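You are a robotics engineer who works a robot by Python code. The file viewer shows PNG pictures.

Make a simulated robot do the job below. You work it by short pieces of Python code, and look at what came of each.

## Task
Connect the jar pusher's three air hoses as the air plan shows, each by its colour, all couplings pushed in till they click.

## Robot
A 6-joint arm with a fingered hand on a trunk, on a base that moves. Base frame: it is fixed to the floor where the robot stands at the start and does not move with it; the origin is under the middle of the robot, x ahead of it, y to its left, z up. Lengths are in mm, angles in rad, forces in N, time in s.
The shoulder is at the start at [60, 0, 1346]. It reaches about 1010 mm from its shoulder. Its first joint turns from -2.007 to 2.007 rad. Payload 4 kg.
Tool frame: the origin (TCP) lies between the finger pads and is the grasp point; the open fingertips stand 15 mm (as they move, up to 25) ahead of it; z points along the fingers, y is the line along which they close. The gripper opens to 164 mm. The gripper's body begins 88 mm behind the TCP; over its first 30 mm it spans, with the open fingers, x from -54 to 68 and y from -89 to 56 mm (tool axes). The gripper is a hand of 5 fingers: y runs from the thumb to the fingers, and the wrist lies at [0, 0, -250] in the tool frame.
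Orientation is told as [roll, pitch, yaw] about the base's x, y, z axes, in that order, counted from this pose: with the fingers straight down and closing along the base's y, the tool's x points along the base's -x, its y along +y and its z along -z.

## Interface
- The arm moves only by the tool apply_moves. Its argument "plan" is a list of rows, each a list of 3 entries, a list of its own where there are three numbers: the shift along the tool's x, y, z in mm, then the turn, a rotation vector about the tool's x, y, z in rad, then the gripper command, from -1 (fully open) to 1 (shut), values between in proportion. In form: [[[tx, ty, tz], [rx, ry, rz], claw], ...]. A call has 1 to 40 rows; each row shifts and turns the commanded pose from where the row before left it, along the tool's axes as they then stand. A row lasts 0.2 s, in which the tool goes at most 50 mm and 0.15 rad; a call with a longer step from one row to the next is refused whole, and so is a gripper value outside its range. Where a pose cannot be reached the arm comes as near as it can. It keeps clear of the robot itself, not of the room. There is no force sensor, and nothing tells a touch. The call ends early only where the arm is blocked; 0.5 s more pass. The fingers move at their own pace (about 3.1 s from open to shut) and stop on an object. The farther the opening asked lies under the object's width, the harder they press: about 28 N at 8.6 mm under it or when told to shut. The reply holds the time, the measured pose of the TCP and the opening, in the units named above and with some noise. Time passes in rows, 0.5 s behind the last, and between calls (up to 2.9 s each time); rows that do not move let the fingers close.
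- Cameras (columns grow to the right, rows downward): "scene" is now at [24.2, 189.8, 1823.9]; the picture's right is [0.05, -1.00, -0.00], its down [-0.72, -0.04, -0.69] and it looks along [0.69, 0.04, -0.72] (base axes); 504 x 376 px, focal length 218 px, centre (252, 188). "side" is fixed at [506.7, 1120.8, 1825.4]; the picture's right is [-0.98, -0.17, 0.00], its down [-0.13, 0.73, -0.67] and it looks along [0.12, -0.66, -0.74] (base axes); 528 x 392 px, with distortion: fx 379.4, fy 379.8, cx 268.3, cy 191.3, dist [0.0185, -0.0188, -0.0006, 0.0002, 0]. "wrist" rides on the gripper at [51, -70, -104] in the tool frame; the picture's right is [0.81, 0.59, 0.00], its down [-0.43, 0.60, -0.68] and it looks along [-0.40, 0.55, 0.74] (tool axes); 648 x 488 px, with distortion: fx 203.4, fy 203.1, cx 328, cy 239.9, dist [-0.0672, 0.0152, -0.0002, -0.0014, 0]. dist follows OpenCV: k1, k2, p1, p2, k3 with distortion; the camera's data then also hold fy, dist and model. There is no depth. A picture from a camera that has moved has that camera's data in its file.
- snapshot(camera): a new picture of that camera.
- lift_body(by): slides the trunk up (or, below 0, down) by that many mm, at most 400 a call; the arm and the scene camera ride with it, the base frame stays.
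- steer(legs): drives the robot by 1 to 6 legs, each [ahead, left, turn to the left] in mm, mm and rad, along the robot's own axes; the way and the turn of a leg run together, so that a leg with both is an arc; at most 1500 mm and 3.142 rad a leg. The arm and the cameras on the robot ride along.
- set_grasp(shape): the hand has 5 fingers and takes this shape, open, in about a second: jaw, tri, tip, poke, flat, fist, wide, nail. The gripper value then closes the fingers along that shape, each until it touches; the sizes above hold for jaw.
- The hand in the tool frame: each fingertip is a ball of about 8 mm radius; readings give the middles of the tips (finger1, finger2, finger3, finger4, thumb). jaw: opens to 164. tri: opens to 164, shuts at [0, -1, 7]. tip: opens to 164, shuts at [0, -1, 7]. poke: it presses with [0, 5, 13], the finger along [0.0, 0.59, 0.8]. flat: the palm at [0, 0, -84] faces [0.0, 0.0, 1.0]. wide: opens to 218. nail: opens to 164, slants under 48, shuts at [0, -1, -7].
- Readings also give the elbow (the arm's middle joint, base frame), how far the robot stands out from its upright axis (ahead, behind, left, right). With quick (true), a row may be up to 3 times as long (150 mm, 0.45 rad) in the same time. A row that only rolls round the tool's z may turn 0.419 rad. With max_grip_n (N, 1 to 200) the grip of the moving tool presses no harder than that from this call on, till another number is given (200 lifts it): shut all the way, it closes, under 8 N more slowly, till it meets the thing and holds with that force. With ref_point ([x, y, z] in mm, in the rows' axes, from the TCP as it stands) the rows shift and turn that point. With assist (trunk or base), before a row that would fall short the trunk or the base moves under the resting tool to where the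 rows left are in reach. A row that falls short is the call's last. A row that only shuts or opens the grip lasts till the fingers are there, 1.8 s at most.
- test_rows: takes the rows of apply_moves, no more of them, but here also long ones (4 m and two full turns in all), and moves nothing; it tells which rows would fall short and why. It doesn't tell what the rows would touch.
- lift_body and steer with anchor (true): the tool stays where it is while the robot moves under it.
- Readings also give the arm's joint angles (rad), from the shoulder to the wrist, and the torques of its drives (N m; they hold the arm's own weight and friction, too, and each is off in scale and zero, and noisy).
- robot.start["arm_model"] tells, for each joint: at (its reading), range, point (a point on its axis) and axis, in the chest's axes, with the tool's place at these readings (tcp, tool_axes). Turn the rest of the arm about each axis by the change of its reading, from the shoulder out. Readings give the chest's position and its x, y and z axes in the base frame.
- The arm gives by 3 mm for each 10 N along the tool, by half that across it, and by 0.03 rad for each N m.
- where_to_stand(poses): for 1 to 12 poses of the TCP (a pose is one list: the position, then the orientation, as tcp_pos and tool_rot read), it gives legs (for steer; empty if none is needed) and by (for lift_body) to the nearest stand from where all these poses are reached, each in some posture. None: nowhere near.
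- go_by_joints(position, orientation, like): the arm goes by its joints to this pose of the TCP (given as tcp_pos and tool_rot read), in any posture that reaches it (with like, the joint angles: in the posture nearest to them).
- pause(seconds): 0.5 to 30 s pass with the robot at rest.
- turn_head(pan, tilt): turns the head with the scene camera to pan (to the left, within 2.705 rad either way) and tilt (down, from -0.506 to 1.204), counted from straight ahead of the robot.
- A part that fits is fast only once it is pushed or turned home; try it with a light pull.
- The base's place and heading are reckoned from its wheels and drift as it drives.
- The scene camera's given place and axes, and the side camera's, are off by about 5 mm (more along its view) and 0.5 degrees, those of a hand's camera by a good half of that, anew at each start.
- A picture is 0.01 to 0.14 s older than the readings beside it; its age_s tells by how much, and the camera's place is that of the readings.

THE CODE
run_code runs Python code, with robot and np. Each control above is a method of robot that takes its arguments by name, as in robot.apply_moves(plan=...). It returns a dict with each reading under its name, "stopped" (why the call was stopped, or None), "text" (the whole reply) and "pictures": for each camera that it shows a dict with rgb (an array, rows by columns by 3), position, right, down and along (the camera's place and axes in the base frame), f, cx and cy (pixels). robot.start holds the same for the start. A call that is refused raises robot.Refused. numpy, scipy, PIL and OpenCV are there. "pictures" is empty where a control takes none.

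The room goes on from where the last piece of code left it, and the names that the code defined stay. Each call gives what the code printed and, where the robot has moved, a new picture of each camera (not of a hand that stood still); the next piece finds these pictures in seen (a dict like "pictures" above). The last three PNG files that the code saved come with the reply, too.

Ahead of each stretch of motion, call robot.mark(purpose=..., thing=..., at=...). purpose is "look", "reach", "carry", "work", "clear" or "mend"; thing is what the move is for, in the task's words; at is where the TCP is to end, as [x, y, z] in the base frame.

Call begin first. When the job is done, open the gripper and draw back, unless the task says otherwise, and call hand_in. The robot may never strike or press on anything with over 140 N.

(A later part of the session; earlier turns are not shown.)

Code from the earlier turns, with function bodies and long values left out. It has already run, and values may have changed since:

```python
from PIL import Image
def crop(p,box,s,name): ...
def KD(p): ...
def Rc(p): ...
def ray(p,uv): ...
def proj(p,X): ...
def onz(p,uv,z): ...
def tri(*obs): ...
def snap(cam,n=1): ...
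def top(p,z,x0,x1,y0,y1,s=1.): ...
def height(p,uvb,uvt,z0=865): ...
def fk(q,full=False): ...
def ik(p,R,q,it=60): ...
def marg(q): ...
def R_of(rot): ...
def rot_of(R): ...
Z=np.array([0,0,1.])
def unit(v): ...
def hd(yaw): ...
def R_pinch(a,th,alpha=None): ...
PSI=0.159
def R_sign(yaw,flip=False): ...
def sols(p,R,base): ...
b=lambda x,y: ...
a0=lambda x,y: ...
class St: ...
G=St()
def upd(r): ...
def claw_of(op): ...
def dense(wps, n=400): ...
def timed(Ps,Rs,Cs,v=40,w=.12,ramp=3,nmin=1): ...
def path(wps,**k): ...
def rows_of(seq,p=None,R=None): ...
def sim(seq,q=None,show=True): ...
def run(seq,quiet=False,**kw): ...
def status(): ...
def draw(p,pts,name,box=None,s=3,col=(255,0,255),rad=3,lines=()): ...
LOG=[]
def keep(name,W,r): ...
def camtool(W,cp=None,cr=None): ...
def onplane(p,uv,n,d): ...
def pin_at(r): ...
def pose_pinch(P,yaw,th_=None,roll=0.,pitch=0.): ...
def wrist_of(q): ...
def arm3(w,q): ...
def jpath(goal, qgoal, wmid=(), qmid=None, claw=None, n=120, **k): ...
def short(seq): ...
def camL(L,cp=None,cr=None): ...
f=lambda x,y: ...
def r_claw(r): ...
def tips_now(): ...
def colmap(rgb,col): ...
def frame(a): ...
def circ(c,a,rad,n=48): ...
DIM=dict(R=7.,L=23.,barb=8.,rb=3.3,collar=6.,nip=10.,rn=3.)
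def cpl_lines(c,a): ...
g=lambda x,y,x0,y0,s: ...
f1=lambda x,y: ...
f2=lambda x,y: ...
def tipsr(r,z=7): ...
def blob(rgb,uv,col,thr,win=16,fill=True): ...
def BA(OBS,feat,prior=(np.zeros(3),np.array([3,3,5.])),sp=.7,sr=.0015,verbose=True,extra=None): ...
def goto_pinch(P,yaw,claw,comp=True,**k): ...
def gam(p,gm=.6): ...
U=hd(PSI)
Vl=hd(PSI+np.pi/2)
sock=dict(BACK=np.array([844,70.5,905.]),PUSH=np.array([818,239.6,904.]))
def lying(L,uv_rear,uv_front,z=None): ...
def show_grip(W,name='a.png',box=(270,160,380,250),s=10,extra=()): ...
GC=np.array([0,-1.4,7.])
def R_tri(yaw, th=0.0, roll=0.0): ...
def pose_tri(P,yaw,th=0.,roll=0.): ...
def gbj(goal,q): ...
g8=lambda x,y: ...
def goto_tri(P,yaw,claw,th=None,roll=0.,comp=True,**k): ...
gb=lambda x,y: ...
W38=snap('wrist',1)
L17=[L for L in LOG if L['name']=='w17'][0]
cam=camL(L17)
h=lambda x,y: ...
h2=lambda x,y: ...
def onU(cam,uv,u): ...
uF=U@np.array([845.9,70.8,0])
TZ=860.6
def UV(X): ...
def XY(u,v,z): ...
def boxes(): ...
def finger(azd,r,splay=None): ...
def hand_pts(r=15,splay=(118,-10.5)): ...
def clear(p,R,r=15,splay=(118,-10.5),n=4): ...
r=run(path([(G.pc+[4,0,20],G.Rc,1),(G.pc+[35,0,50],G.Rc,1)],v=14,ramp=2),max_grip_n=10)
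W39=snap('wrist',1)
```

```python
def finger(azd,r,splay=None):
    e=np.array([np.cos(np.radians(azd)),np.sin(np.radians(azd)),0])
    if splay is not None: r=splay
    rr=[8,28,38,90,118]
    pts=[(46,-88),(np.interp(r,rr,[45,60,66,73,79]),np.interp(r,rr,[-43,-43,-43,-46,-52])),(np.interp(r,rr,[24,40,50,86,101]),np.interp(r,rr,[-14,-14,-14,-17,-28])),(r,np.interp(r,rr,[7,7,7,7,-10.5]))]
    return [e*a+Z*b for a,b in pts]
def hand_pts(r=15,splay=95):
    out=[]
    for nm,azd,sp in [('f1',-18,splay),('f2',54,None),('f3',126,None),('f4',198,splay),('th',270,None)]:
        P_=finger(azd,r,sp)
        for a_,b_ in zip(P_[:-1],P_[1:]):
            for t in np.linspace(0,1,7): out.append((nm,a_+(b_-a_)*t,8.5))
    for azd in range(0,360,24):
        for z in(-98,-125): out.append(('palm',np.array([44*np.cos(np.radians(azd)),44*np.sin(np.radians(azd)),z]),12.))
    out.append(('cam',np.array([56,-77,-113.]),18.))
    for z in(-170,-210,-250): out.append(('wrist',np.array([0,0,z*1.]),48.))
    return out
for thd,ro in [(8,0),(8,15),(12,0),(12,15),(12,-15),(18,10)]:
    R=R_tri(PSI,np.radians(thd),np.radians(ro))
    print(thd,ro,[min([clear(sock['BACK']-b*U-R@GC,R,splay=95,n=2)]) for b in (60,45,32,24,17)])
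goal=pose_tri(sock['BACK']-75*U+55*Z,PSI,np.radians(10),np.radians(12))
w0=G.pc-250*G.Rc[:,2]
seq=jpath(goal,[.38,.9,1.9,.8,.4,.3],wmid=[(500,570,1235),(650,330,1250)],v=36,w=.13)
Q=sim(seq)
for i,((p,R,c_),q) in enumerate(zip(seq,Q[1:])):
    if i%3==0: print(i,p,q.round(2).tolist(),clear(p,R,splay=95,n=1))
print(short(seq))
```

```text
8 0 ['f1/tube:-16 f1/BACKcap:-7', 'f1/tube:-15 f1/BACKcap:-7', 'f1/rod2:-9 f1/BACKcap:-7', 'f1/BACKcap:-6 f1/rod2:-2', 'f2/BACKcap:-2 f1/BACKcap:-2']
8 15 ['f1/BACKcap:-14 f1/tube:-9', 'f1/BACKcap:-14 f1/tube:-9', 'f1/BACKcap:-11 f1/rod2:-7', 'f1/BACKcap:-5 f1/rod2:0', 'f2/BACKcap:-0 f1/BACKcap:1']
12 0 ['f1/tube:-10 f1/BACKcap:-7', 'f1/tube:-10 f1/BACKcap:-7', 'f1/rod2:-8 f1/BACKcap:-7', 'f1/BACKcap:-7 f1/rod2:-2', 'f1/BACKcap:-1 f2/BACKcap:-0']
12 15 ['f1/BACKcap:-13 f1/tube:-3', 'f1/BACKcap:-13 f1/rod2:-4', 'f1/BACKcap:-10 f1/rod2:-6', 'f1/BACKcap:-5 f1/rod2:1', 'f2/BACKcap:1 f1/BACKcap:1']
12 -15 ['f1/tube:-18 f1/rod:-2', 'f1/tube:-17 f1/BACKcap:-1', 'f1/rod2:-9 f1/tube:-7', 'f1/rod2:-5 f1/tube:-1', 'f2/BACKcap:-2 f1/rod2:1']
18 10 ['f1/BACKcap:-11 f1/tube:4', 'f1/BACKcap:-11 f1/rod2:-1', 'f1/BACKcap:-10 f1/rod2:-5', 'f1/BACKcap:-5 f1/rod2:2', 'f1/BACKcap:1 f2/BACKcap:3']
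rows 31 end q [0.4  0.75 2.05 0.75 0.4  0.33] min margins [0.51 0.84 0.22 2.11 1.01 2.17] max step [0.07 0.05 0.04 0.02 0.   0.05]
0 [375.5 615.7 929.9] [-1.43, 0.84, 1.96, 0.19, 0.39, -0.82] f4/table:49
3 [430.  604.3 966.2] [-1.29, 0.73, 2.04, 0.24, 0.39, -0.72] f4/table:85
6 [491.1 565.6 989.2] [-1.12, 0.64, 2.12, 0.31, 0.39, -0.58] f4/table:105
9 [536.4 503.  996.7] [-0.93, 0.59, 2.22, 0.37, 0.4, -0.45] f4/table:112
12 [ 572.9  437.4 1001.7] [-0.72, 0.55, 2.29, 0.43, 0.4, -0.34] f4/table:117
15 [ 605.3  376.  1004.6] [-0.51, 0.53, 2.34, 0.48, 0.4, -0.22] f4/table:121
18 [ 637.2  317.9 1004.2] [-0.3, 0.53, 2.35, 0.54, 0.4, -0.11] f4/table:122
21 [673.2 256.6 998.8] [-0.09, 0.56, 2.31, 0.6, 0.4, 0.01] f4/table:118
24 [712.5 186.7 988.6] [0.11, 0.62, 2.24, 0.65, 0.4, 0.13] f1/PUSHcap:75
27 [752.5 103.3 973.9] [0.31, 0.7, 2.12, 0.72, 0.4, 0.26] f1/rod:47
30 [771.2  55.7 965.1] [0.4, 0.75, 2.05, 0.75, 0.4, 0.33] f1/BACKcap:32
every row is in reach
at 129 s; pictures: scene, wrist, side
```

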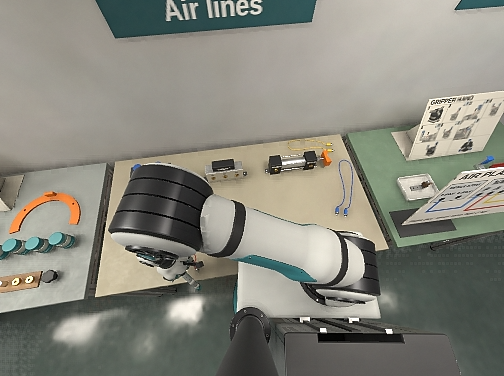

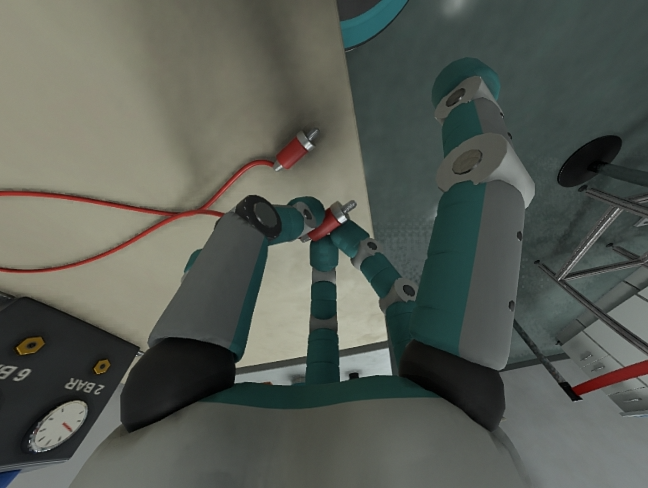

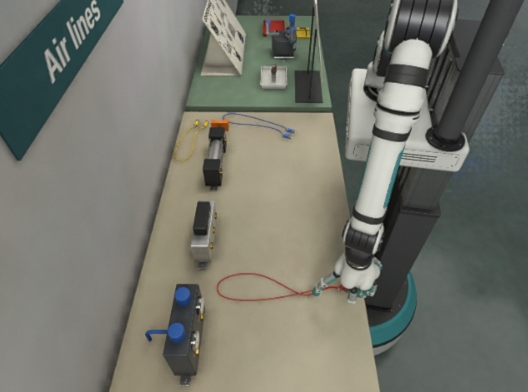

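```python
r=run(seq); W40=snap('wrist',1); keep('w40',W40,r)
Image.fromarray(np.hstack([draw(gam(w,.7),[],None,box=(295,185,370,255),s=9) for w in (W39,W40)])).save('a.png')
```

```text
t 136.3 p [770.9  54.5 965.1] err [-0.3 -1.2 -0. ] rot err mrad [-0.2 -3.4 -0.9] open 11.4
 tips [[89.3, -29.3, 5.9], [8.4, 9.7, 6.7], [-8.9, 11.0, 6.2], [-89.6, -28.4, 4.6], [-0.1, -12.8, 6.9]]
 q [0.4, 0.742, 0.0, 2.061, 0.768, 0.396, 0.307] tau [-0.04, -21.86, 0.64, -3.07, 0.2, -0.05, -0.23]
at 137 s; pictures: scene, wrist, side, a.png
```

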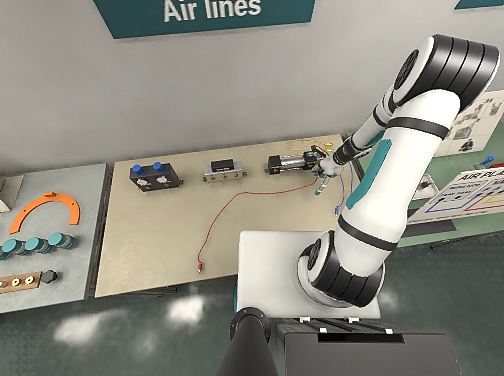

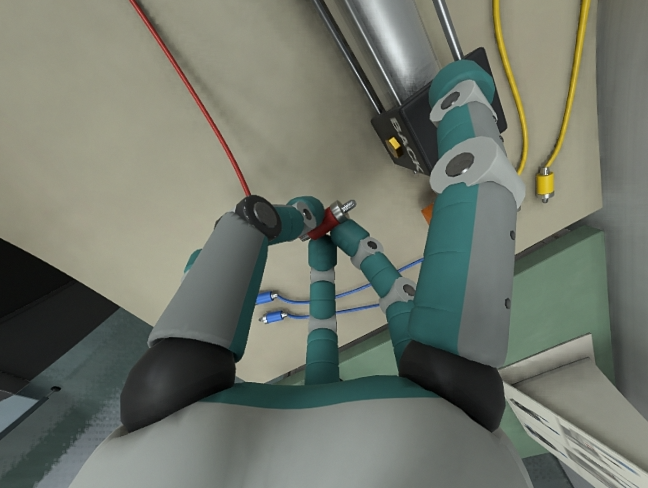

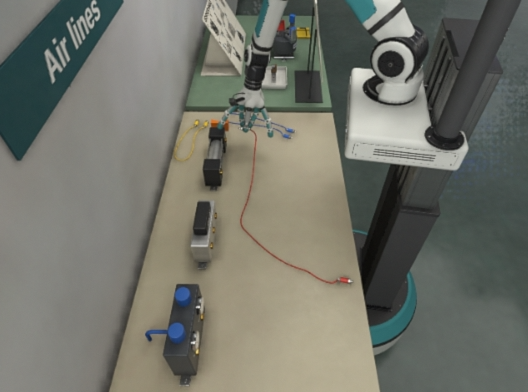

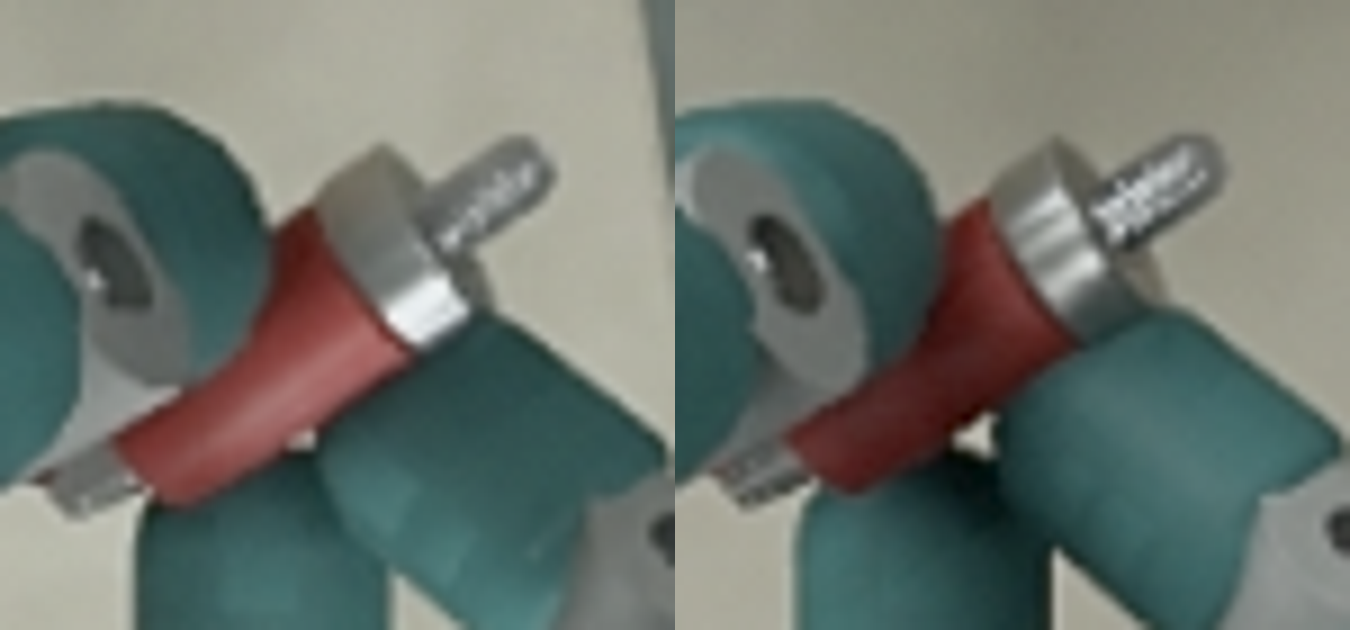

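```python
r=run([(G.pc,G.Rc,claw_of(8.))]); W41=snap('wrist',1); keep('w41',W41,r)
Image.fromarray(np.hstack([draw(gam(w,.7),[],None,box=(295,185,370,255),s=9) for w in (W40,W41)])).save('a.png')
```

```text
t 137.1 p [771.   54.4 965. ] err [-0.2 -1.3 -0.1] rot err mrad [-0.2 -3.4 -0.9] open 11.4
 tips [[89.3, -29.3, 5.9], [8.4, 9.7, 6.7], [-8.9, 11.0, 6.2], [-89.6, -28.4, 4.6], [-0.1, -12.8, 6.9]]
 q [0.4, 0.742, 0.0, 2.061, 0.766, 0.396, 0.309] tau [0.64, -20.9, 1.12, -3.35, 0.09, 0.09, -0.17]
at 137 s; pictures: scene, wrist, side, a.png
```

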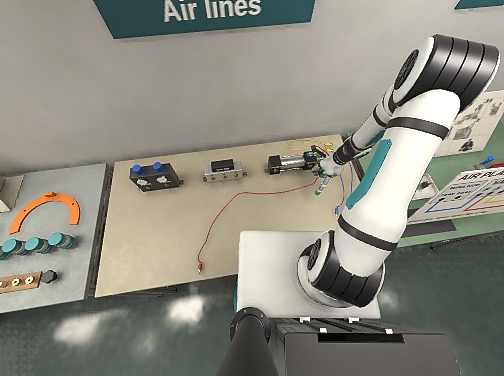

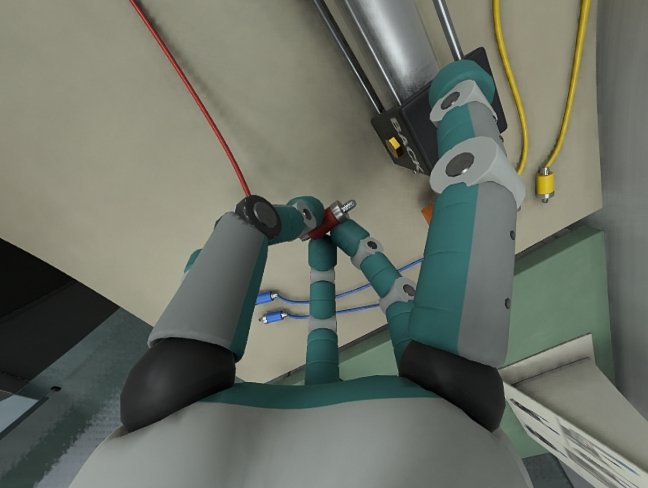

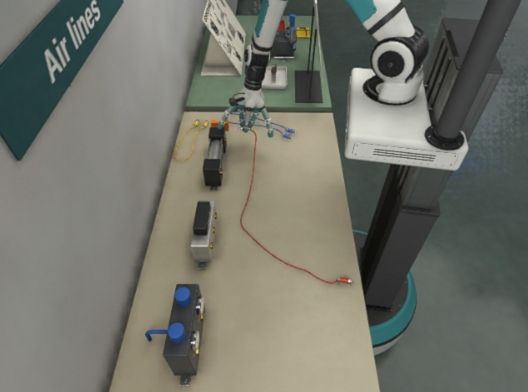

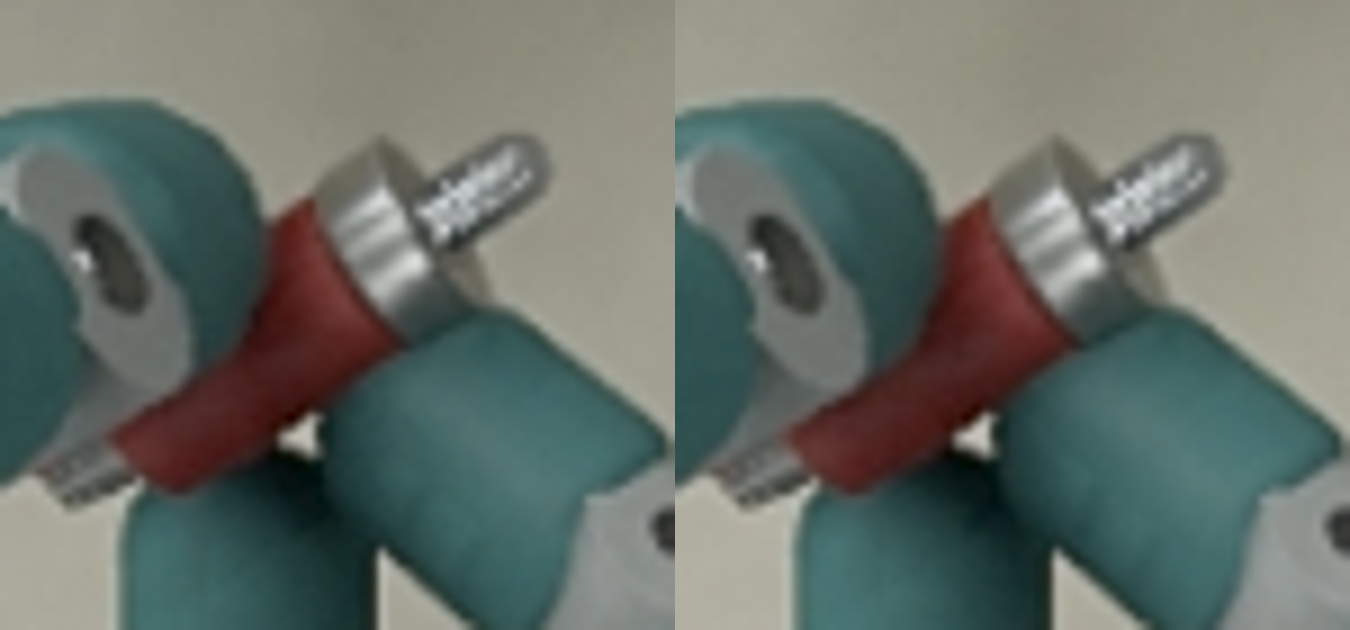

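```python
BX=boxes(); LO=np.array([b[1] for b in BX]); HI=np.array([b[2] for b in BX])
def fastH(r=15,splay=94):
    H=hand_pts(r,splay); return np.array([h_[1] for h_ in H]),np.array([h_[2] for h_ in H]),[h_[0] for h_ in H]
def mind(p,R,H):
    X=UV(p+H[0]@R.T)[:,None]; q=np.maximum(LO-X,X-HI); d=np.linalg.norm(np.maximum(q,0),axis=2)+np.minimum(q.max(2),0)-H[1][:,None]
    i,j=np.unravel_index(d.argmin(),d.shape); return d[i,j],H[2][i]+'/'+BX[j][0]
rolls=list(range(-75,76,15))
for sp in (94,106):
  H=fastH(splay=sp)
  for port in('BACK','PUSH','B','A','P','R1'):
    print(port,'splay',sp,' rolls',rolls)
    for thd in (8,15,22,30,38,50,62):
        row=[]
        for ro in rolls:
            R=R_tri(PSI,np.radians(thd),np.radians(ro))
            row.append(min(mind(sock[port]-b*U-R@GC,R,H)[0]+e for b,e in((30,0),(24,0),(17,2))))
        print('   %2d'%thd,' '.join('%4d'%v for v in row))
```

```text
BACK splay 94  rolls [-75, -60, -45, -30, -15, 0, 15, 30, 45, 60, 75]
    8  -28  -30  -15  -10  -10   -7  -10   -8  -12  -16  -10
   15  -29  -22  -15  -10   -9   -7   -9   -8  -10  -10   -9
   22  -27  -23  -15  -10   -9   -6   -5   -2   -6   -6   -6
   30  -26  -24  -15  -16  -13   -7    0    4    1    0    1
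   38  -25  -23  -22  -25  -23  -18   -9    2    7    7    0
   50  -24  -22  -32  -37  -37  -32  -22   -9    6    2   -3
   62  -22  -28  -39  -46  -47  -43  -33  -18    0   -3   -6
PUSH splay 94  rolls [-75, -60, -45, -30, -15, 0, 15, 30, 45, 60, 75]
    8  -14   -3   -1   -1   -2   -7  -10   -8   -8   -9  -11
   15  -13   -4    0    2    0   -6   -8   -8   -7   -8   -9
   22  -13   -4   -6   -5   -2   -6   -5   -2   -2   -5   -6
   30  -13  -10  -14  -15  -13   -7    0    6    5    0   -1
   38  -14  -15  -22  -24  -23  -18   -9    2    7    7    0
   50  -16  -22  -31  -36  -36  -31  -22   -9    7    3   -3
   62  -20  -27  -39  -46  -47  -42  -33  -18    0   -2   -6
B splay 94  rolls [-75, -60, -45, -30, -15, 0, 15, 30, 45, 60, 75]
    8  -31  -30  -22  -18  -19  -17  -11   -8   -8   -8   -8
   15  -31  -31  -23  -18  -19  -17  -11   -6   -6   -8   -8
   22  -31  -31  -24  -20  -19  -17  -12   -3   -3   -6   -6
   30  -31  -31  -25  -19  -20  -17  -13   -1    4    0    1
   38  -31  -31  -24  -24  -23  -18  -10    2    7    7    0
   50  -32  -32  -31  -36  -36  -31  -22   -9    7    3   -3
   62  -25  -27  -39  -46  -47  -42  -33  -18    0   -2   -6
A splay 94  rolls [-75, -60, -45, -30, -15, 0, 15, 30, 45, 60, 75]
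    8  -25  -25  -22  -16  -18  -17  -14  -14  -17  -15  -13
   15  -26  -26  -23  -17  -17  -17  -14  -14  -17  -17  -12
   22  -25  -25  -24  -17  -16  -17  -15  -15  -15  -17  -11
   30  -25  -24  -25  -17  -15  -17  -14  -14  -14  -18   -9
   38  -23  -23  -24  -24  -23  -18  -10   -9  -13  -17   -7
   50  -16  -22  -31  -36  -36  -31  -22   -9   -3   -8   -3
   62  -20  -27  -39  -46  -47  -42  -33  -18    0   -2   -6
P splay 94  rolls [-75, -60, -45, -30, -15, 0, 15, 30, 45, 60, 75]
    8  -14   -2   -1   -1   -2   -7   -9  -10  -17  -20  -17
   15  -13    0    0    2    0   -6   -8   -9  -17  -20  -12
   22  -13   -4   -6   -5   -2   -6   -6   -7  -15  -20  -11
   30  -13  -10  -14  -15  -13   -7    0   -7  -14  -20  -10
   38  -14  -15  -22  -24  -23  -18   -9   -6  -13  -19  -12
   50  -16  -22  -31  -36  -36  -31  -22   -9   -3  -14  -14
   62  -20  -27  -39  -46  -47  -42  -33  -18    0   -9  -14
R1 splay 94  rolls [-75, -60, -45, -30, -15, 0, 15, 30, 45, 60, 75]
    8  -14  -11  -14  -14  -13  -27  -29  -30  -32  -32  -32
   15  -13  -10  -12  -12  -13  -26  -30  -30  -33  -34  -34
   22  -13   -5   -6   -6  -12  -25  -30  -30  -34  -34  -34
   30  -13  -10  -14  -15  -13  -24  -30  -30  -32  -34  -34
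   38  -14  -15  -22  -24  -23  -22  -29  -28  -31  -34  -34
   50  -16  -22  -31  -36  -36  -31  -22  -21  -26  -32  -32
   62  -20  -27  -39  -46  -47  -42  -33  -18  -19  -25  -25
BACK splay 106  rolls [-75, -60, -45, -30, -15, 0, 15, 30, 45, 60, 75]
    8  -29  -30  -14   -9   -4   -3   -1   -3  -12  -16   -8
   15  -27  -21  -15   -8   -1    0    1   -2  -10  -10   -6
   22  -28  -21  -11   -8   -1    3    6    0   -6   -6    0
   30  -26  -21  -17  -17  -13   -7    2    4    1    1    1
   38  -25  -21  -25  -28  -25  -19   -9    3    7    7    0
   50  -24  -27  -37  -42  -41  -36  -25  -11    6    2   -3
   62  -20  -34  -47  -54  -54  -49  -38  -22   -2   -3   -6
PUSH splay 106  rolls [-75, -60, -45, -30, -15, 0, 15, 30, 45, 60, 75]
    8  -14   -2    0   -1   -2   -3   -2   -4   -4   -4  -11
   15  -13   -4    0    2    2    0    1    1    1    1   -1
   22  -13   -6   -7   -5    0    3    6    6    6    4    1
   30  -13  -13  -16  -16  -13   -6    2    6    6    6    1
   38  -14  -19  -25  -27  -25  -19   -9    3    7    7    0
   50  -16  -27  -37  -42  -41  -35  -25  -10    7    3   -3
   62  -20  -34  -46  -53  -54  -49  -38  -22   -2   -2   -6
B splay 106  rolls [-75, -60, -45, -30, -15, 0, 15, 30, 45, 60, 75]
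    8  -32  -30  -20  -20  -17  -14  -10    0    1   -2    0
   15  -30  -30  -21  -20  -18  -13  -10    0    4    0    1
   22  -31  -31  -21  -20  -17  -11   -8    1    6    4    3
   30  -32  -32  -21  -20  -15   -9   -5    3    6    6    1
   38  -32  -32  -25  -27  -25  -19   -9    3    7    7    0
   50  -31  -31  -37  -42  -41  -35  -25  -10    7    3   -3
   62  -23  -34  -46  -53  -54  -49  -38  -22   -2   -2   -6
A splay 106  rolls [-75, -60, -45, -30, -15, 0, 15, 30, 45, 60, 75]
    8  -22  -22  -20  -13  -17  -14  -11  -11  -14  -14  -10
   15  -21  -21  -21  -13  -15  -13  -10  -10  -12  -14   -8
   22  -19  -18  -21  -12  -12  -11   -8   -7  -10  -13   -7
   30  -17  -17  -20  -16  -13   -9   -5   -4   -7  -12   -5
   38  -14  -19  -25  -27  -25  -19   -9    3   -1  -10   -3
   50  -16  -27  -37  -42  -41  -35  -25  -10    7    2   -3
   62  -20  -34  -46  -53  -54  -49  -38  -22   -2   -2   -6
P splay 106  rolls [-75, -60, -45, -30, -15, 0, 15, 30, 45, 60, 75]
    8  -14   -1   -1   -1   -2   -3   -6   -8  -14  -20  -17
   15  -13    0    1    2    2    0    0   -7  -12  -19   -9
   22  -13   -6   -7   -5    0    3    6   -5  -10  -17  -11
   30  -13  -13  -16  -16  -13   -6    2   -2   -7  -14  -14
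   38  -14  -19  -25  -27  -25  -19   -9    3   -1  -10  -16
   50  -16  -27  -37  -42  -41  -35  -25  -10    7   -4  -20
   62  -20  -34  -46  -53  -54  -49  -38  -22   -2   -2  -15
R1 splay 106  rolls [-75, -60, -45, -30, -15, 0, 15, 30, 45, 60, 75]
    8  -14  -11  -14  -14  -10  -26  -26  -27  -30  -33  -33
   15  -13  -10  -12  -12   -8  -25  -27  -27  -31  -34  -34
   22  -13   -6   -7   -6   -7  -23  -26  -26  -29  -33  -33
   30  -13  -13  -16  -16  -13  -21  -23  -23  -27  -33  -33
   38  -14  -19  -25  -27  -25  -19  -20  -19  -23  -32  -33
   50  -16  -27  -37  -42  -41  -35  -25  -10  -14  -27  -33
   62  -20  -34  -46  -53  -54  -49  -38  -22   -8  -20  -23
at 137 s; pictures: none, as the robot has not moved
```

```python
import inspect
status()
```

```text
t 137.1 p [771.   54.4 965. ] err [-0.2 -1.3 -0.1] rot err mrad [-0.2 -3.4 -0.9] open 11.4
 tips [[89.3, -29.3, 5.9], [8.4, 9.7, 6.7], [-8.9, 11.0, 6.2], [-89.6, -28.4, 4.6], [-0.1, -12.8, 6.9]]
 q [0.4, 0.742, 0.0, 2.061, 0.766, 0.396, 0.309] tau [0.64, -20.9, 1.12, -3.35, 0.09, 0.09, -0.17]
at 137 s; pictures: none, as the robot has not moved
```

```python
W=snap('wrist',3); Sc=snap('scene',2); Sd=snap('side',2)
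Image.fromarray(W['rgb']).resize((1296,976),Image.BICUBIC).save('w.png')
Image.fromarray(Sc['rgb']).resize((1512,1128),Image.BICUBIC).save('sc.png')
Image.fromarray(Sd['rgb']).resize((1584,1176),Image.BICUBIC).save('sd.png')
```

```text
at 137 s; pictures: w.png, sc.png, sd.png
```

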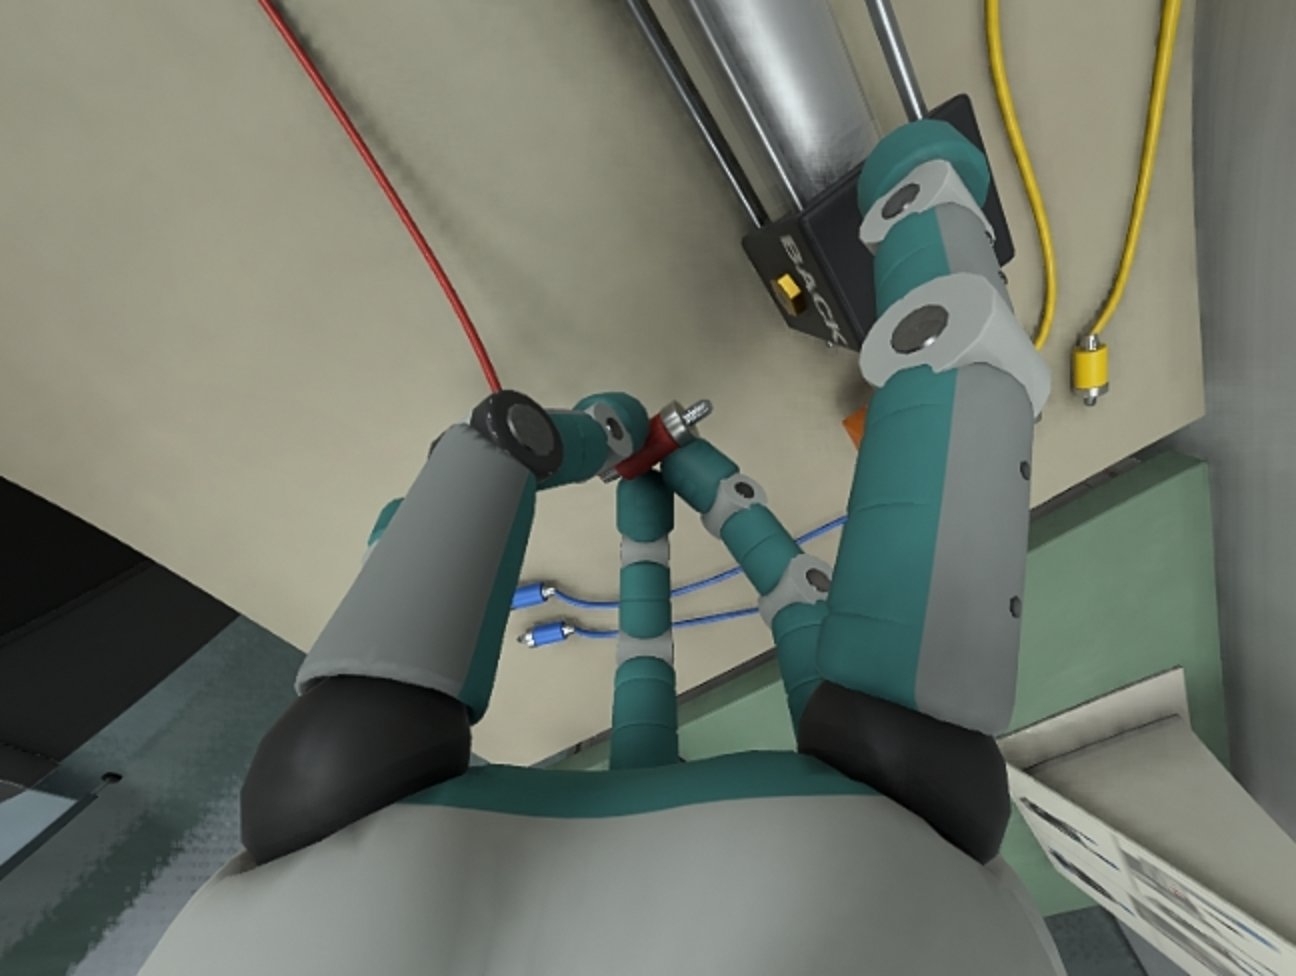

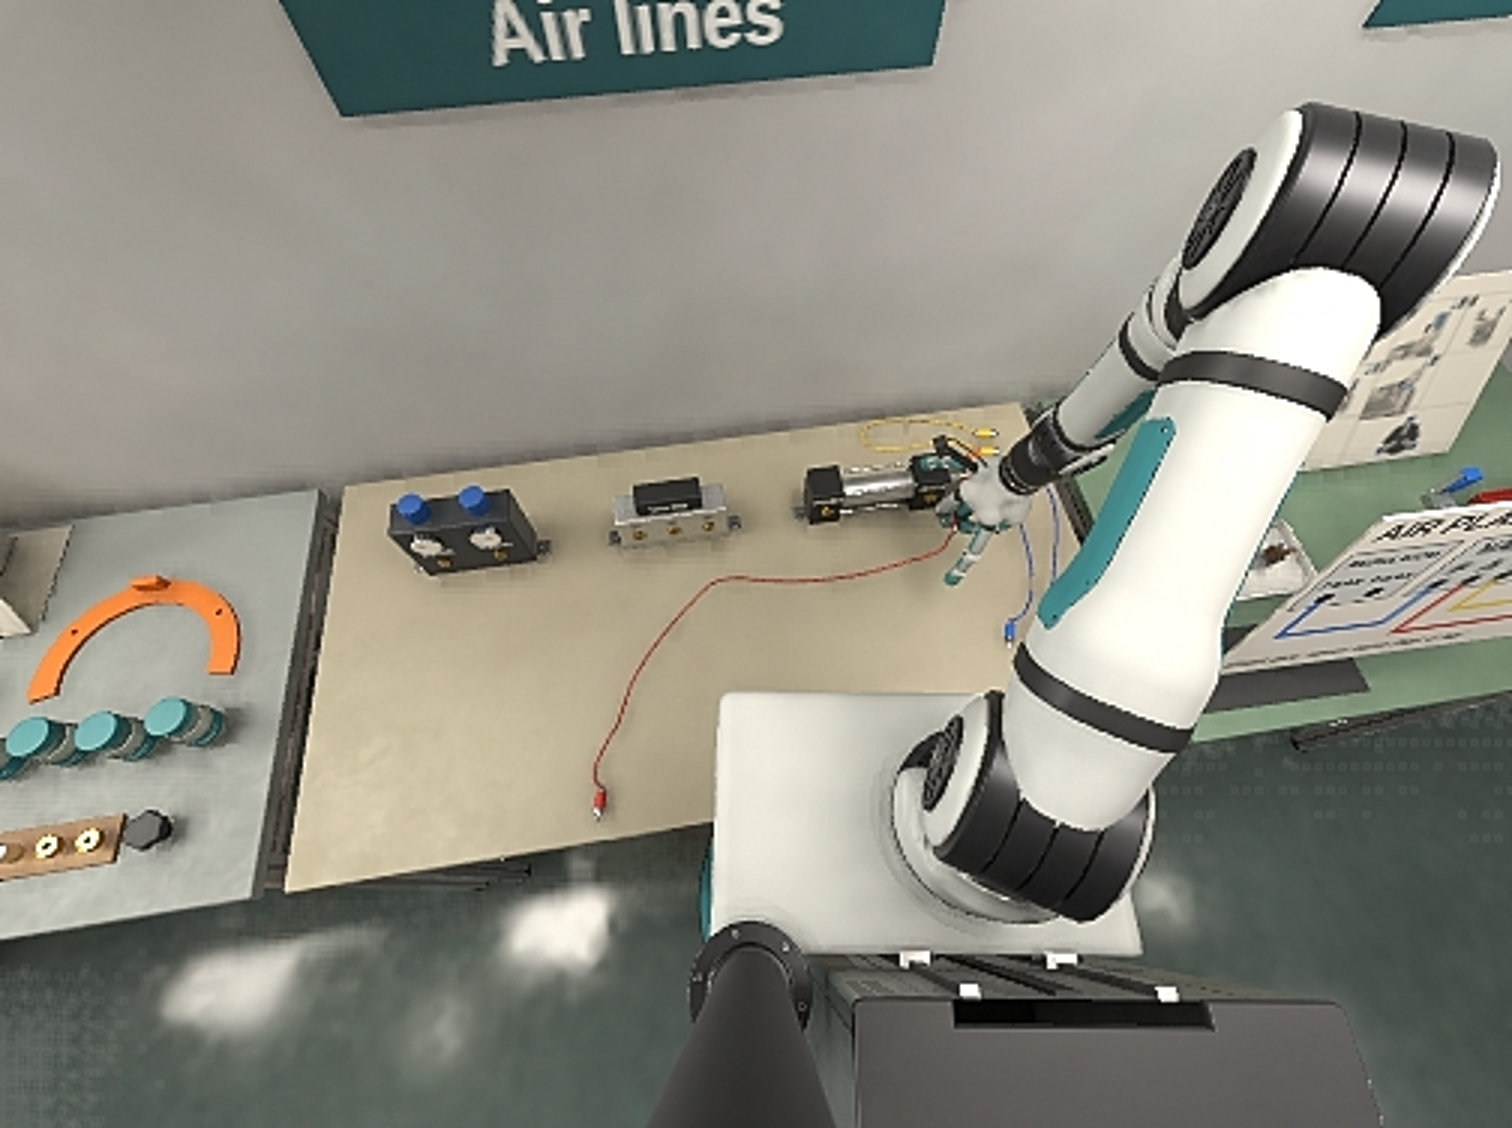

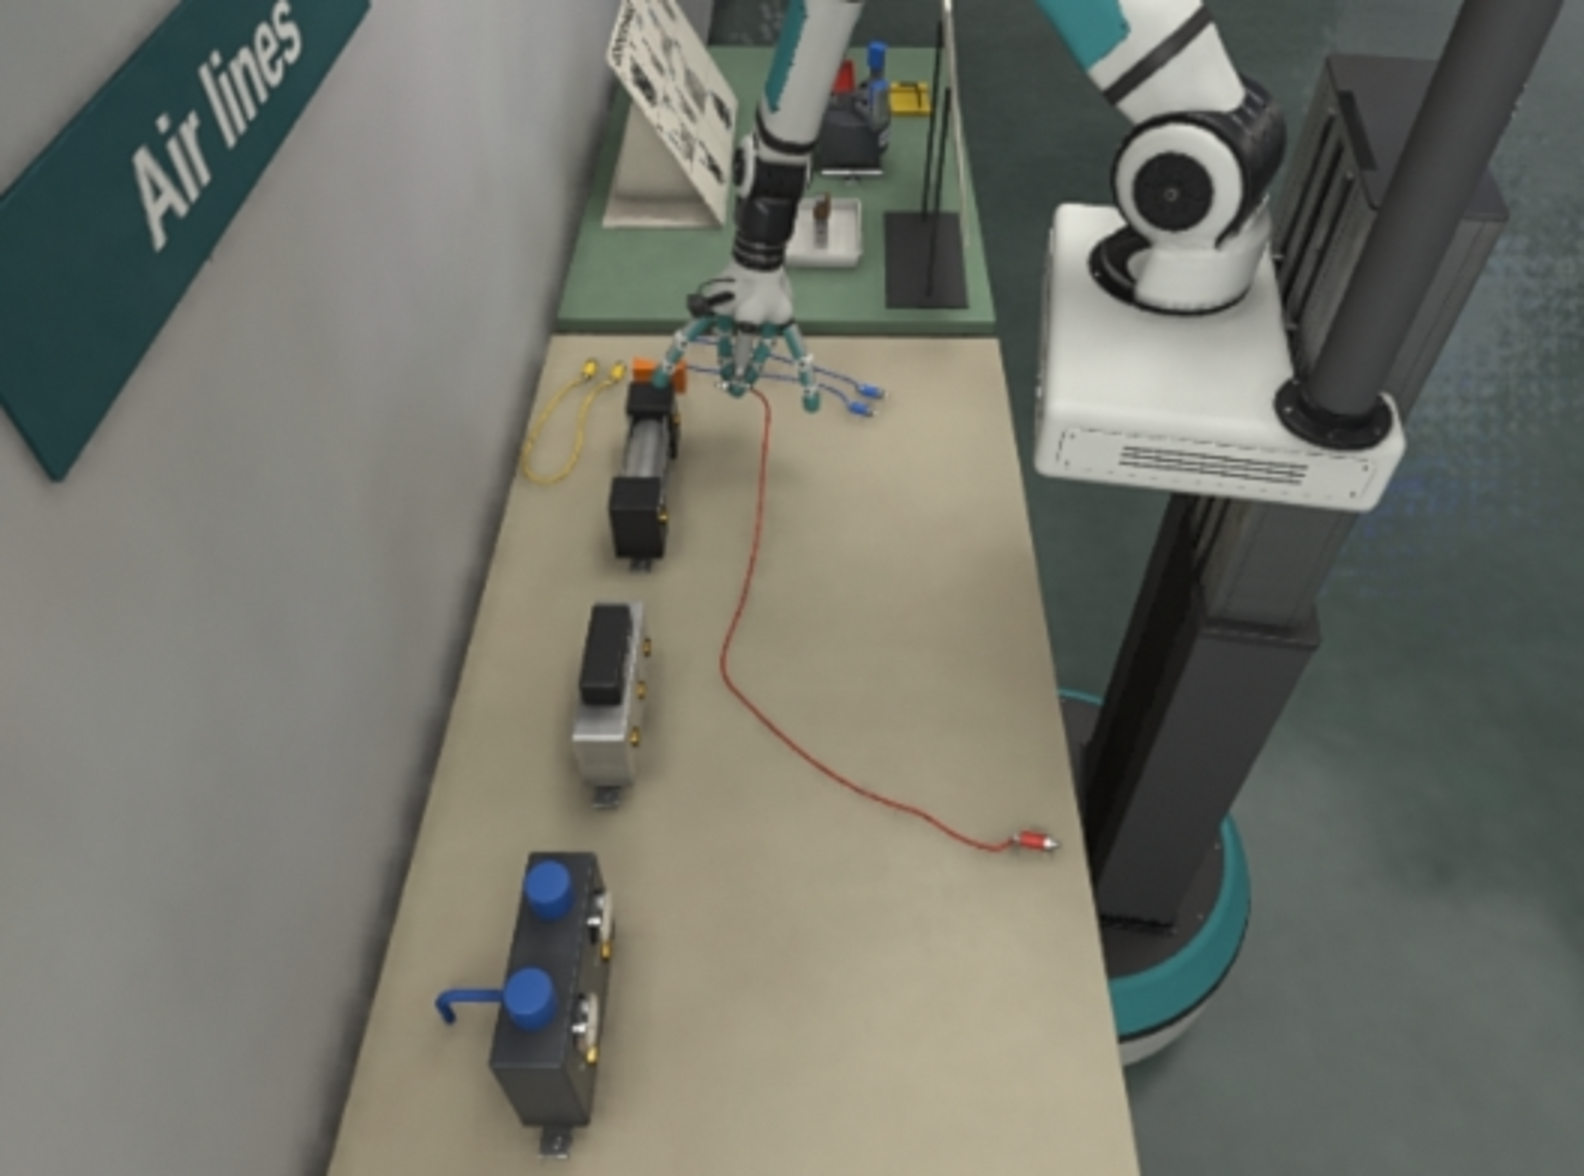

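```python
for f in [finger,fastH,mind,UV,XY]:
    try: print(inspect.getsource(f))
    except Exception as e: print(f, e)
print(DIM)
print(np.round(finger(54,15),1)); print(np.round(finger(-18,15,(94,5)),1)); print(np.round(finger(270,15),1))
for key in ['BACK','A','PUSH','B','P','R1']:
  for depth in (2,10):
    print('==',key,'depth',depth)
    for th in (8,15,22):
        best=[]
        for ro in (-60,-45,-30,-15,0,15,30,45,60):
            p,R=pose_tri(sock[key]-(27.2-depth)*U,PSI,np.radians(th),np.radians(ro))
            s=clear(p,R,splay=(94,5),n=2); best.append((int(s.split(' ')[0].split(':')[1]),ro,s))
        best.sort(reverse=True); print(th,[(b[1],b[2]) for b in best[:3]])
```

```text
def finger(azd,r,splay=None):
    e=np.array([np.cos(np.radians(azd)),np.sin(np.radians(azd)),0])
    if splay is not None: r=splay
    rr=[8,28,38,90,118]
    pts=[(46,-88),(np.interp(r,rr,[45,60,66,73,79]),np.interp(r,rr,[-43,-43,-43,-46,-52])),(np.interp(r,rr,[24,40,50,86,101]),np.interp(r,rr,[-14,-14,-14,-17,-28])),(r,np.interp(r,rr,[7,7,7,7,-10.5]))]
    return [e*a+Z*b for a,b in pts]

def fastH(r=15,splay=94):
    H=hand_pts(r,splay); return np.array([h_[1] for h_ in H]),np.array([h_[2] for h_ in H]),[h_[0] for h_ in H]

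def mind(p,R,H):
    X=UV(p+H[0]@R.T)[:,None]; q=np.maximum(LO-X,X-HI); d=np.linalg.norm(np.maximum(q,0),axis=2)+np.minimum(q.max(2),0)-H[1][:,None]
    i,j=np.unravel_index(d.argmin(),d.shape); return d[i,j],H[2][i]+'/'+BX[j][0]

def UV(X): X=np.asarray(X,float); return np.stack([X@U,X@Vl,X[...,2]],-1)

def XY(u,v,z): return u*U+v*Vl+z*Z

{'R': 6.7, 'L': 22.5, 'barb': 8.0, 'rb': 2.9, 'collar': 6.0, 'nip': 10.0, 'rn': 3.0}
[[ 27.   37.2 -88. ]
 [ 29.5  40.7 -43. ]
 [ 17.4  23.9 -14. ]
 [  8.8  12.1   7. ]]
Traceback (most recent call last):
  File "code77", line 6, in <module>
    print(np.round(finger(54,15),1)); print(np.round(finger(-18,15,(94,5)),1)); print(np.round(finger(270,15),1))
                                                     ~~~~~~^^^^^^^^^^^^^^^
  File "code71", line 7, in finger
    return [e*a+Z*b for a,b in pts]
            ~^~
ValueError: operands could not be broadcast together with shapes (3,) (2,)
at 137 s; pictures: none, as the robot has not moved
```

```python
print(np.round(finger(-18,15,94),1))
for key in ['BACK','A','PUSH','B','P','R1']:
  for depth in (2,10):
    print('==',key,'depth',depth)
    for th in (8,15,22,30):
        best=[]
        for ro in (-60,-45,-30,-15,0,15,30,45,60):
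            p,R=pose_tri(sock[key]-(27.2-depth)*U,PSI,np.radians(th),np.radians(ro))
            s=clear(p,R,splay=94,n=2); best.append((int(s.split(' ')[0].split(':')[1]),ro,s))
        best.sort(reverse=True); print(th,[(b[1],b[2]) for b in best[:3]])
```

```text
[[ 43.7 -14.2 -88. ]
 [ 70.2 -22.8 -46.9]
 [ 83.8 -27.2 -18.6]
 [ 89.4 -29.    4.5]]
== BACK depth 2
8 [(30, 'f1/BACKcap:-5 f2/paddle:-3'), (15, 'f1/BACKcap:-7 f1/rod2:-1'), (-15, 'f1/rod2:-7 f1/tube:-3')]
15 [(30, 'f1/BACKcap:-5 f2/paddle:-2'), (15, 'f1/BACKcap:-6 f1/rod2:-0'), (60, 'f2/paddle:-7 f1/BACKcap:-6')]
22 [(45, 'f1/BACKcap:-2 f2/paddle:0'), (30, 'f1/BACKcap:-2 f2/paddle:2'), (60, 'f1/BACKcap:-4 f2/paddle:0')]
30 [(30, 'f1/BACKcap:7 f2/paddle:9'), (45, 'f1/BACKcap:5 f2/paddle:8'), (15, 'f4/table:1 f1/BACKcap:5')]
== BACK depth 10
8 [(15, 'f2/BACKcap:-0 f1/BACKcap:0'), (30, 'f2/paddle:-3 f2/BACKcap:0'), (0, 'f1/BACKcap:-3 f2/BACKcap:-2')]
15 [(15, 'f1/BACKcap:1 f2/BACKcap:2'), (-15, 'f1/rod2:0 f2/BACKcap:0'), (0, 'f1/BACKcap:-2 f2/BACKcap:1')]
22 [(15, 'f1/BACKcap:2 f2/BACKcap:4'), (0, 'f1/BACKcap:-1 f4/table:3'), (30, 'f2/paddle:-2 f1/BACKcap:4')]
30 [(30, 'f2/paddle:3 f2/BACKcap:5'), (15, 'f4/table:1 f2/BACKcap:5'), (60, 'f2/paddle:-0 f1/BACKcap:1')]
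== A depth 2
8 [(30, 'f1/sol:-13 f1/valve:-4'), (15, 'f1/sol:-13 f1/valve:-5'), (0, 'f1/sol:-14 f1/valve:-7')]
15 [(30, 'f1/sol:-13 f1/valve:-3'), (15, 'f1/sol:-13 f1/valve:-5'), (45, 'f1/sol:-15 f1/valve:-3')]
22 [(30, 'f1/sol:-12 f1/valve:-1'), (15, 'f1/sol:-13 f1/valve:-3'), (45, 'f1/sol:-14 f1/valve:-1')]
30 [(30, 'f1/sol:-12 f1/valve:6'), (45, 'f1/sol:-13 f1/valve:5'), (15, 'f1/sol:-13 f4/table:1')]
== A depth 10
8 [(15, 'f2/valve:-8 f1/sol:-8'), (30, 'f2/valve:-10 f1/sol:-8'), (0, 'f1/sol:-10 f2/valve:-6')]
15 [(30, 'f1/sol:-9 f2/valve:-3'), (15, 'f1/sol:-9 f2/valve:-2'), (-30, 'f1/valve:-10 f1/sol:-6')]
22 [(30, 'f1/sol:-8 f2/valve:4'), (15, 'f1/sol:-8 f1/valve:3'), (-30, 'f1/valve:-10 f4/table:-6')]
30 [(30, 'f1/sol:-7 f2/valve:5'), (15, 'f1/sol:-7 f4/table:1'), (45, 'f1/sol:-10 f2/valve:5')]
== PUSH depth 2
8 [(-30, 'f1/PUSHcap:2 f2/PUSHcap:5'), (-45, 'f1/PUSHcap:2 cam/valve:2'), (-15, 'f1/PUSHcap:0 f2/PUSHcap:4')]
15 [(-30, 'f4/table:3 f1/PUSHcap:5'), (-15, 'f1/PUSHcap:1 f4/table:8'), (-45, 'f4/table:1 cam/valve:1')]
22 [(45, 'f1/PUSHcap:-2 f1/rod2:6'), (30, 'f1/PUSHcap:-2 f1/rod2:7'), (-15, 'f4/table:-2 f1/PUSHcap:3')]
30 [(30, 'f1/PUSHcap:7 f4/table:12'), (45, 'f1/PUSHcap:6 f1/rod2:13'), (15, 'f4/table:1 f1/PUSHcap:5')]
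== PUSH depth 10
8 [(0, 'f1/PUSHcap:-2 f2/PUSHcap:-2'), (-30, 'f2/PUSHcap:-3 f2/rod:1'), (-45, 'f2/PUSHcap:-3 f2/rod:2')]
15 [(15, 'f1/PUSHcap:1 f2/rod:2'), (-15, 'f2/PUSHcap:1 f1/PUSHcap:4'), (-30, 'f2/PUSHcap:1 f4/table:3')]
22 [(30, 'f1/PUSHcap:4 f2/PUSHcap:4'), (45, 'f1/PUSHcap:3 f2/PUSHcap:4'), (15, 'f1/PUSHcap:2 f2/PUSHcap:4')]
30 [(45, 'f2/PUSHcap:5 f1/PUSHcap:6'), (30, 'f2/PUSHcap:5 f2/tube:8'), (60, 'f1/PUSHcap:2 f2/PUSHcap:5')]
== B depth 2
8 [(45, 'f1/valve:-4 f1/sol:5'), (30, 'f1/valve:-4 f1/sol:-0'), (60, 'f1/valve:-6 f2/valve:8')]
15 [(45, 'f1/valve:-3 f1/sol:6'), (30, 'f1/valve:-3 f1/sol:-1'), (60, 'f1/valve:-5 f2/valve:10')]
22 [(45, 'f1/valve:-1 f1/sol:8'), (30, 'f1/valve:-1 f1/sol:-1'), (60, 'f1/valve:-4 f2/valve:12')]
30 [(45, 'f1/valve:5 f2/valve:13'), (30, 'f1/sol:-0 f1/valve:6'), (60, 'f1/valve:-1 f3/table:13')]
== B depth 10
8 [(45, 'f2/valve:0 f1/valve:2'), (30, 'f2/valve:0 f1/valve:3'), (60, 'f1/valve:-2 f2/valve:0')]
15 [(45, 'f2/valve:3 f1/valve:3'), (30, 'f2/valve:3 f1/valve:3'), (60, 'f1/valve:-0 f2/valve:2')]
22 [(45, 'f1/valve:4 f2/valve:4'), (30, 'f1/sol:4 f2/valve:4'), (60, 'f1/valve:0 f2/valve:4')]
30 [(45, 'f2/valve:5 f1/valve:6'), (30, 'f1/sol:4 f2/valve:5'), (60, 'f1/valve:2 f2/valve:5')]
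== P depth 2
8 [(-30, 'f1/valve:4 f2/valve:5'), (-45, 'f1/valve:4 f2/valve:5'), (-60, 'f1/valve:2 f2/valve:4')]
15 [(-30, 'f4/table:3 f1/valve:6'), (-15, 'f1/valve:2 f4/table:8'), (-45, 'f4/table:1 f1/valve:7')]
22 [(-15, 'f4/table:-2 f1/valve:3'), (15, 'f1/valve:-3 f1/sol:6'), (0, 'f1/valve:-5 f4/table:4')]
30 [(15, 'f4/table:1 f1/valve:4'), (30, 'f1/sol:-7 f1/valve:6'), (0, 'f4/table:-8 f1/valve:-1')]
== P depth 10
8 [(-30, 'f2/valve:-3 f2/sol:-1'), (-45, 'f2/valve:-3 f2/sol:7'), (-60, 'f2/valve:-3 wrist/reg:2')]
15 [(-30, 'f2/valve:1 f4/table:3'), (-45, 'f4/table:1 f2/valve:1'), (-60, 'f4/table:1 f2/valve:1')]
22 [(15, 'f1/valve:3 f2/valve:4'), (0, 'f1/valve:-0 f4/table:4'), (-15, 'f4/table:-2 f2/valve:4')]
30 [(15, 'f4/table:1 f2/valve:5'), (30, 'f1/sol:-7 f2/valve:5'), (0, 'f4/table:-8 f1/valve:2')]
== R1 depth 2
8 [(-60, 'f2/gauge:-10 f1/reg:-7'), (-15, 'f1/reg:-13 f2/gauge:-8'), (-30, 'f2/gauge:-14 f1/reg:-9')]
15 [(-45, 'f2/gauge:-7 f1/reg:-6'), (-60, 'f1/reg:-7 f2/gauge:-5'), (-30, 'f1/reg:-8 f2/gauge:-7')]
22 [(-60, 'f4/table:-5 f1/reg:-4'), (-30, 'f1/reg:-7 f4/table:-6'), (-45, 'f4/table:-7 f1/reg:-4')]
30 [(-60, 'f4/table:-10 f2/gauge:4'), (-15, 'f4/table:-13 f1/reg:-10'), (-45, 'f4/table:-15 f2/gauge:4')]
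== R1 depth 10
8 [(-15, 'f1/reg:-12 f2/gauge:-10'), (-30, 'f2/gauge:-14 f2/reg:-10'), (-45, 'f2/gauge:-14 f2/reg:-10')]
15 [(-15, 'f1/reg:-11 f2/gauge:-10'), (-60, 'f2/gauge:-12 f2/reg:-3'), (-30, 'f2/gauge:-14 f1/reg:-3')]
22 [(-30, 'f2/gauge:-8 f4/table:-6'), (-45, 'f2/gauge:-8 f4/table:-7'), (-60, 'f2/gauge:-8 f4/table:-5')]
30 [(-60, 'f4/table:-10 f2/gauge:-4'), (-15, 'f4/table:-13 f1/reg:-9'), (-45, 'f4/table:-15 f2/gauge:-4')]
at 137 s; pictures: none, as the robot has not moved
```

```python
W=snap('wrist',6); keep('hold0',W,G.r); L0=LOG[-1]
ct=camtool(W)
a0=np.array([np.cos(np.radians(5)),0,np.sin(np.radians(5))]); c0=np.array([0,-1.4,7.])-10.3*a0
box=(290,175,380,255)
A1=draw(gam(ct,.7),[],None,box,12)
A2=draw(gam(ct,.7),[],None,box,12,lines=cpl_lines(c0,a0),col=(0,255,255))
Image.fromarray(A1).save('a1.png'); Image.fromarray(A2).save('a2.png')
def boxlines(lo,hi):
    Ls=[]
    for i in range(3):
        j,k=[x for x in range(3) if x!=i]
        for a in(lo[j],hi[j]):
            for b in(lo[k],hi[k]):
                P=np.zeros((8,3)); P[:,i]=np.linspace(lo[i],hi[i],8); P[:,j]=a; P[:,k]=b; Ls.append(np.array([XY(*x) for x in P]))
    return Ls
B={b[0]:b[1:] for b in boxes()}
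draw(gam(camL(L0),.6),[sock['BACK']],'a3.png',(350,30,520,200),6,lines=boxlines(*B['BACKcap'])+[circ(sock['BACK'],U,2.6)],col=(0,255,255))
print([l['name'] for l in LOG])
```

```text
['w2', 'w3', 'w4', 'w5', 'w6', 'w8', 'w9', 'w10', 'w11', 'w12', 'w13', 'w14', 'w15', 'w16', 'w17', 'w18', 'w19', 'w20', 'w21', 'w23', 'w24', 'w25', 'w26', 'w27', 'w28', 'w30', 'w31', 'w32', 'w33', 'w34', 'w35', 'w36', 'w37', 'w38', 'w39', 'w40', 'w41', 'hold0']
at 137 s; pictures: a1.png, a2.png, a3.png
```

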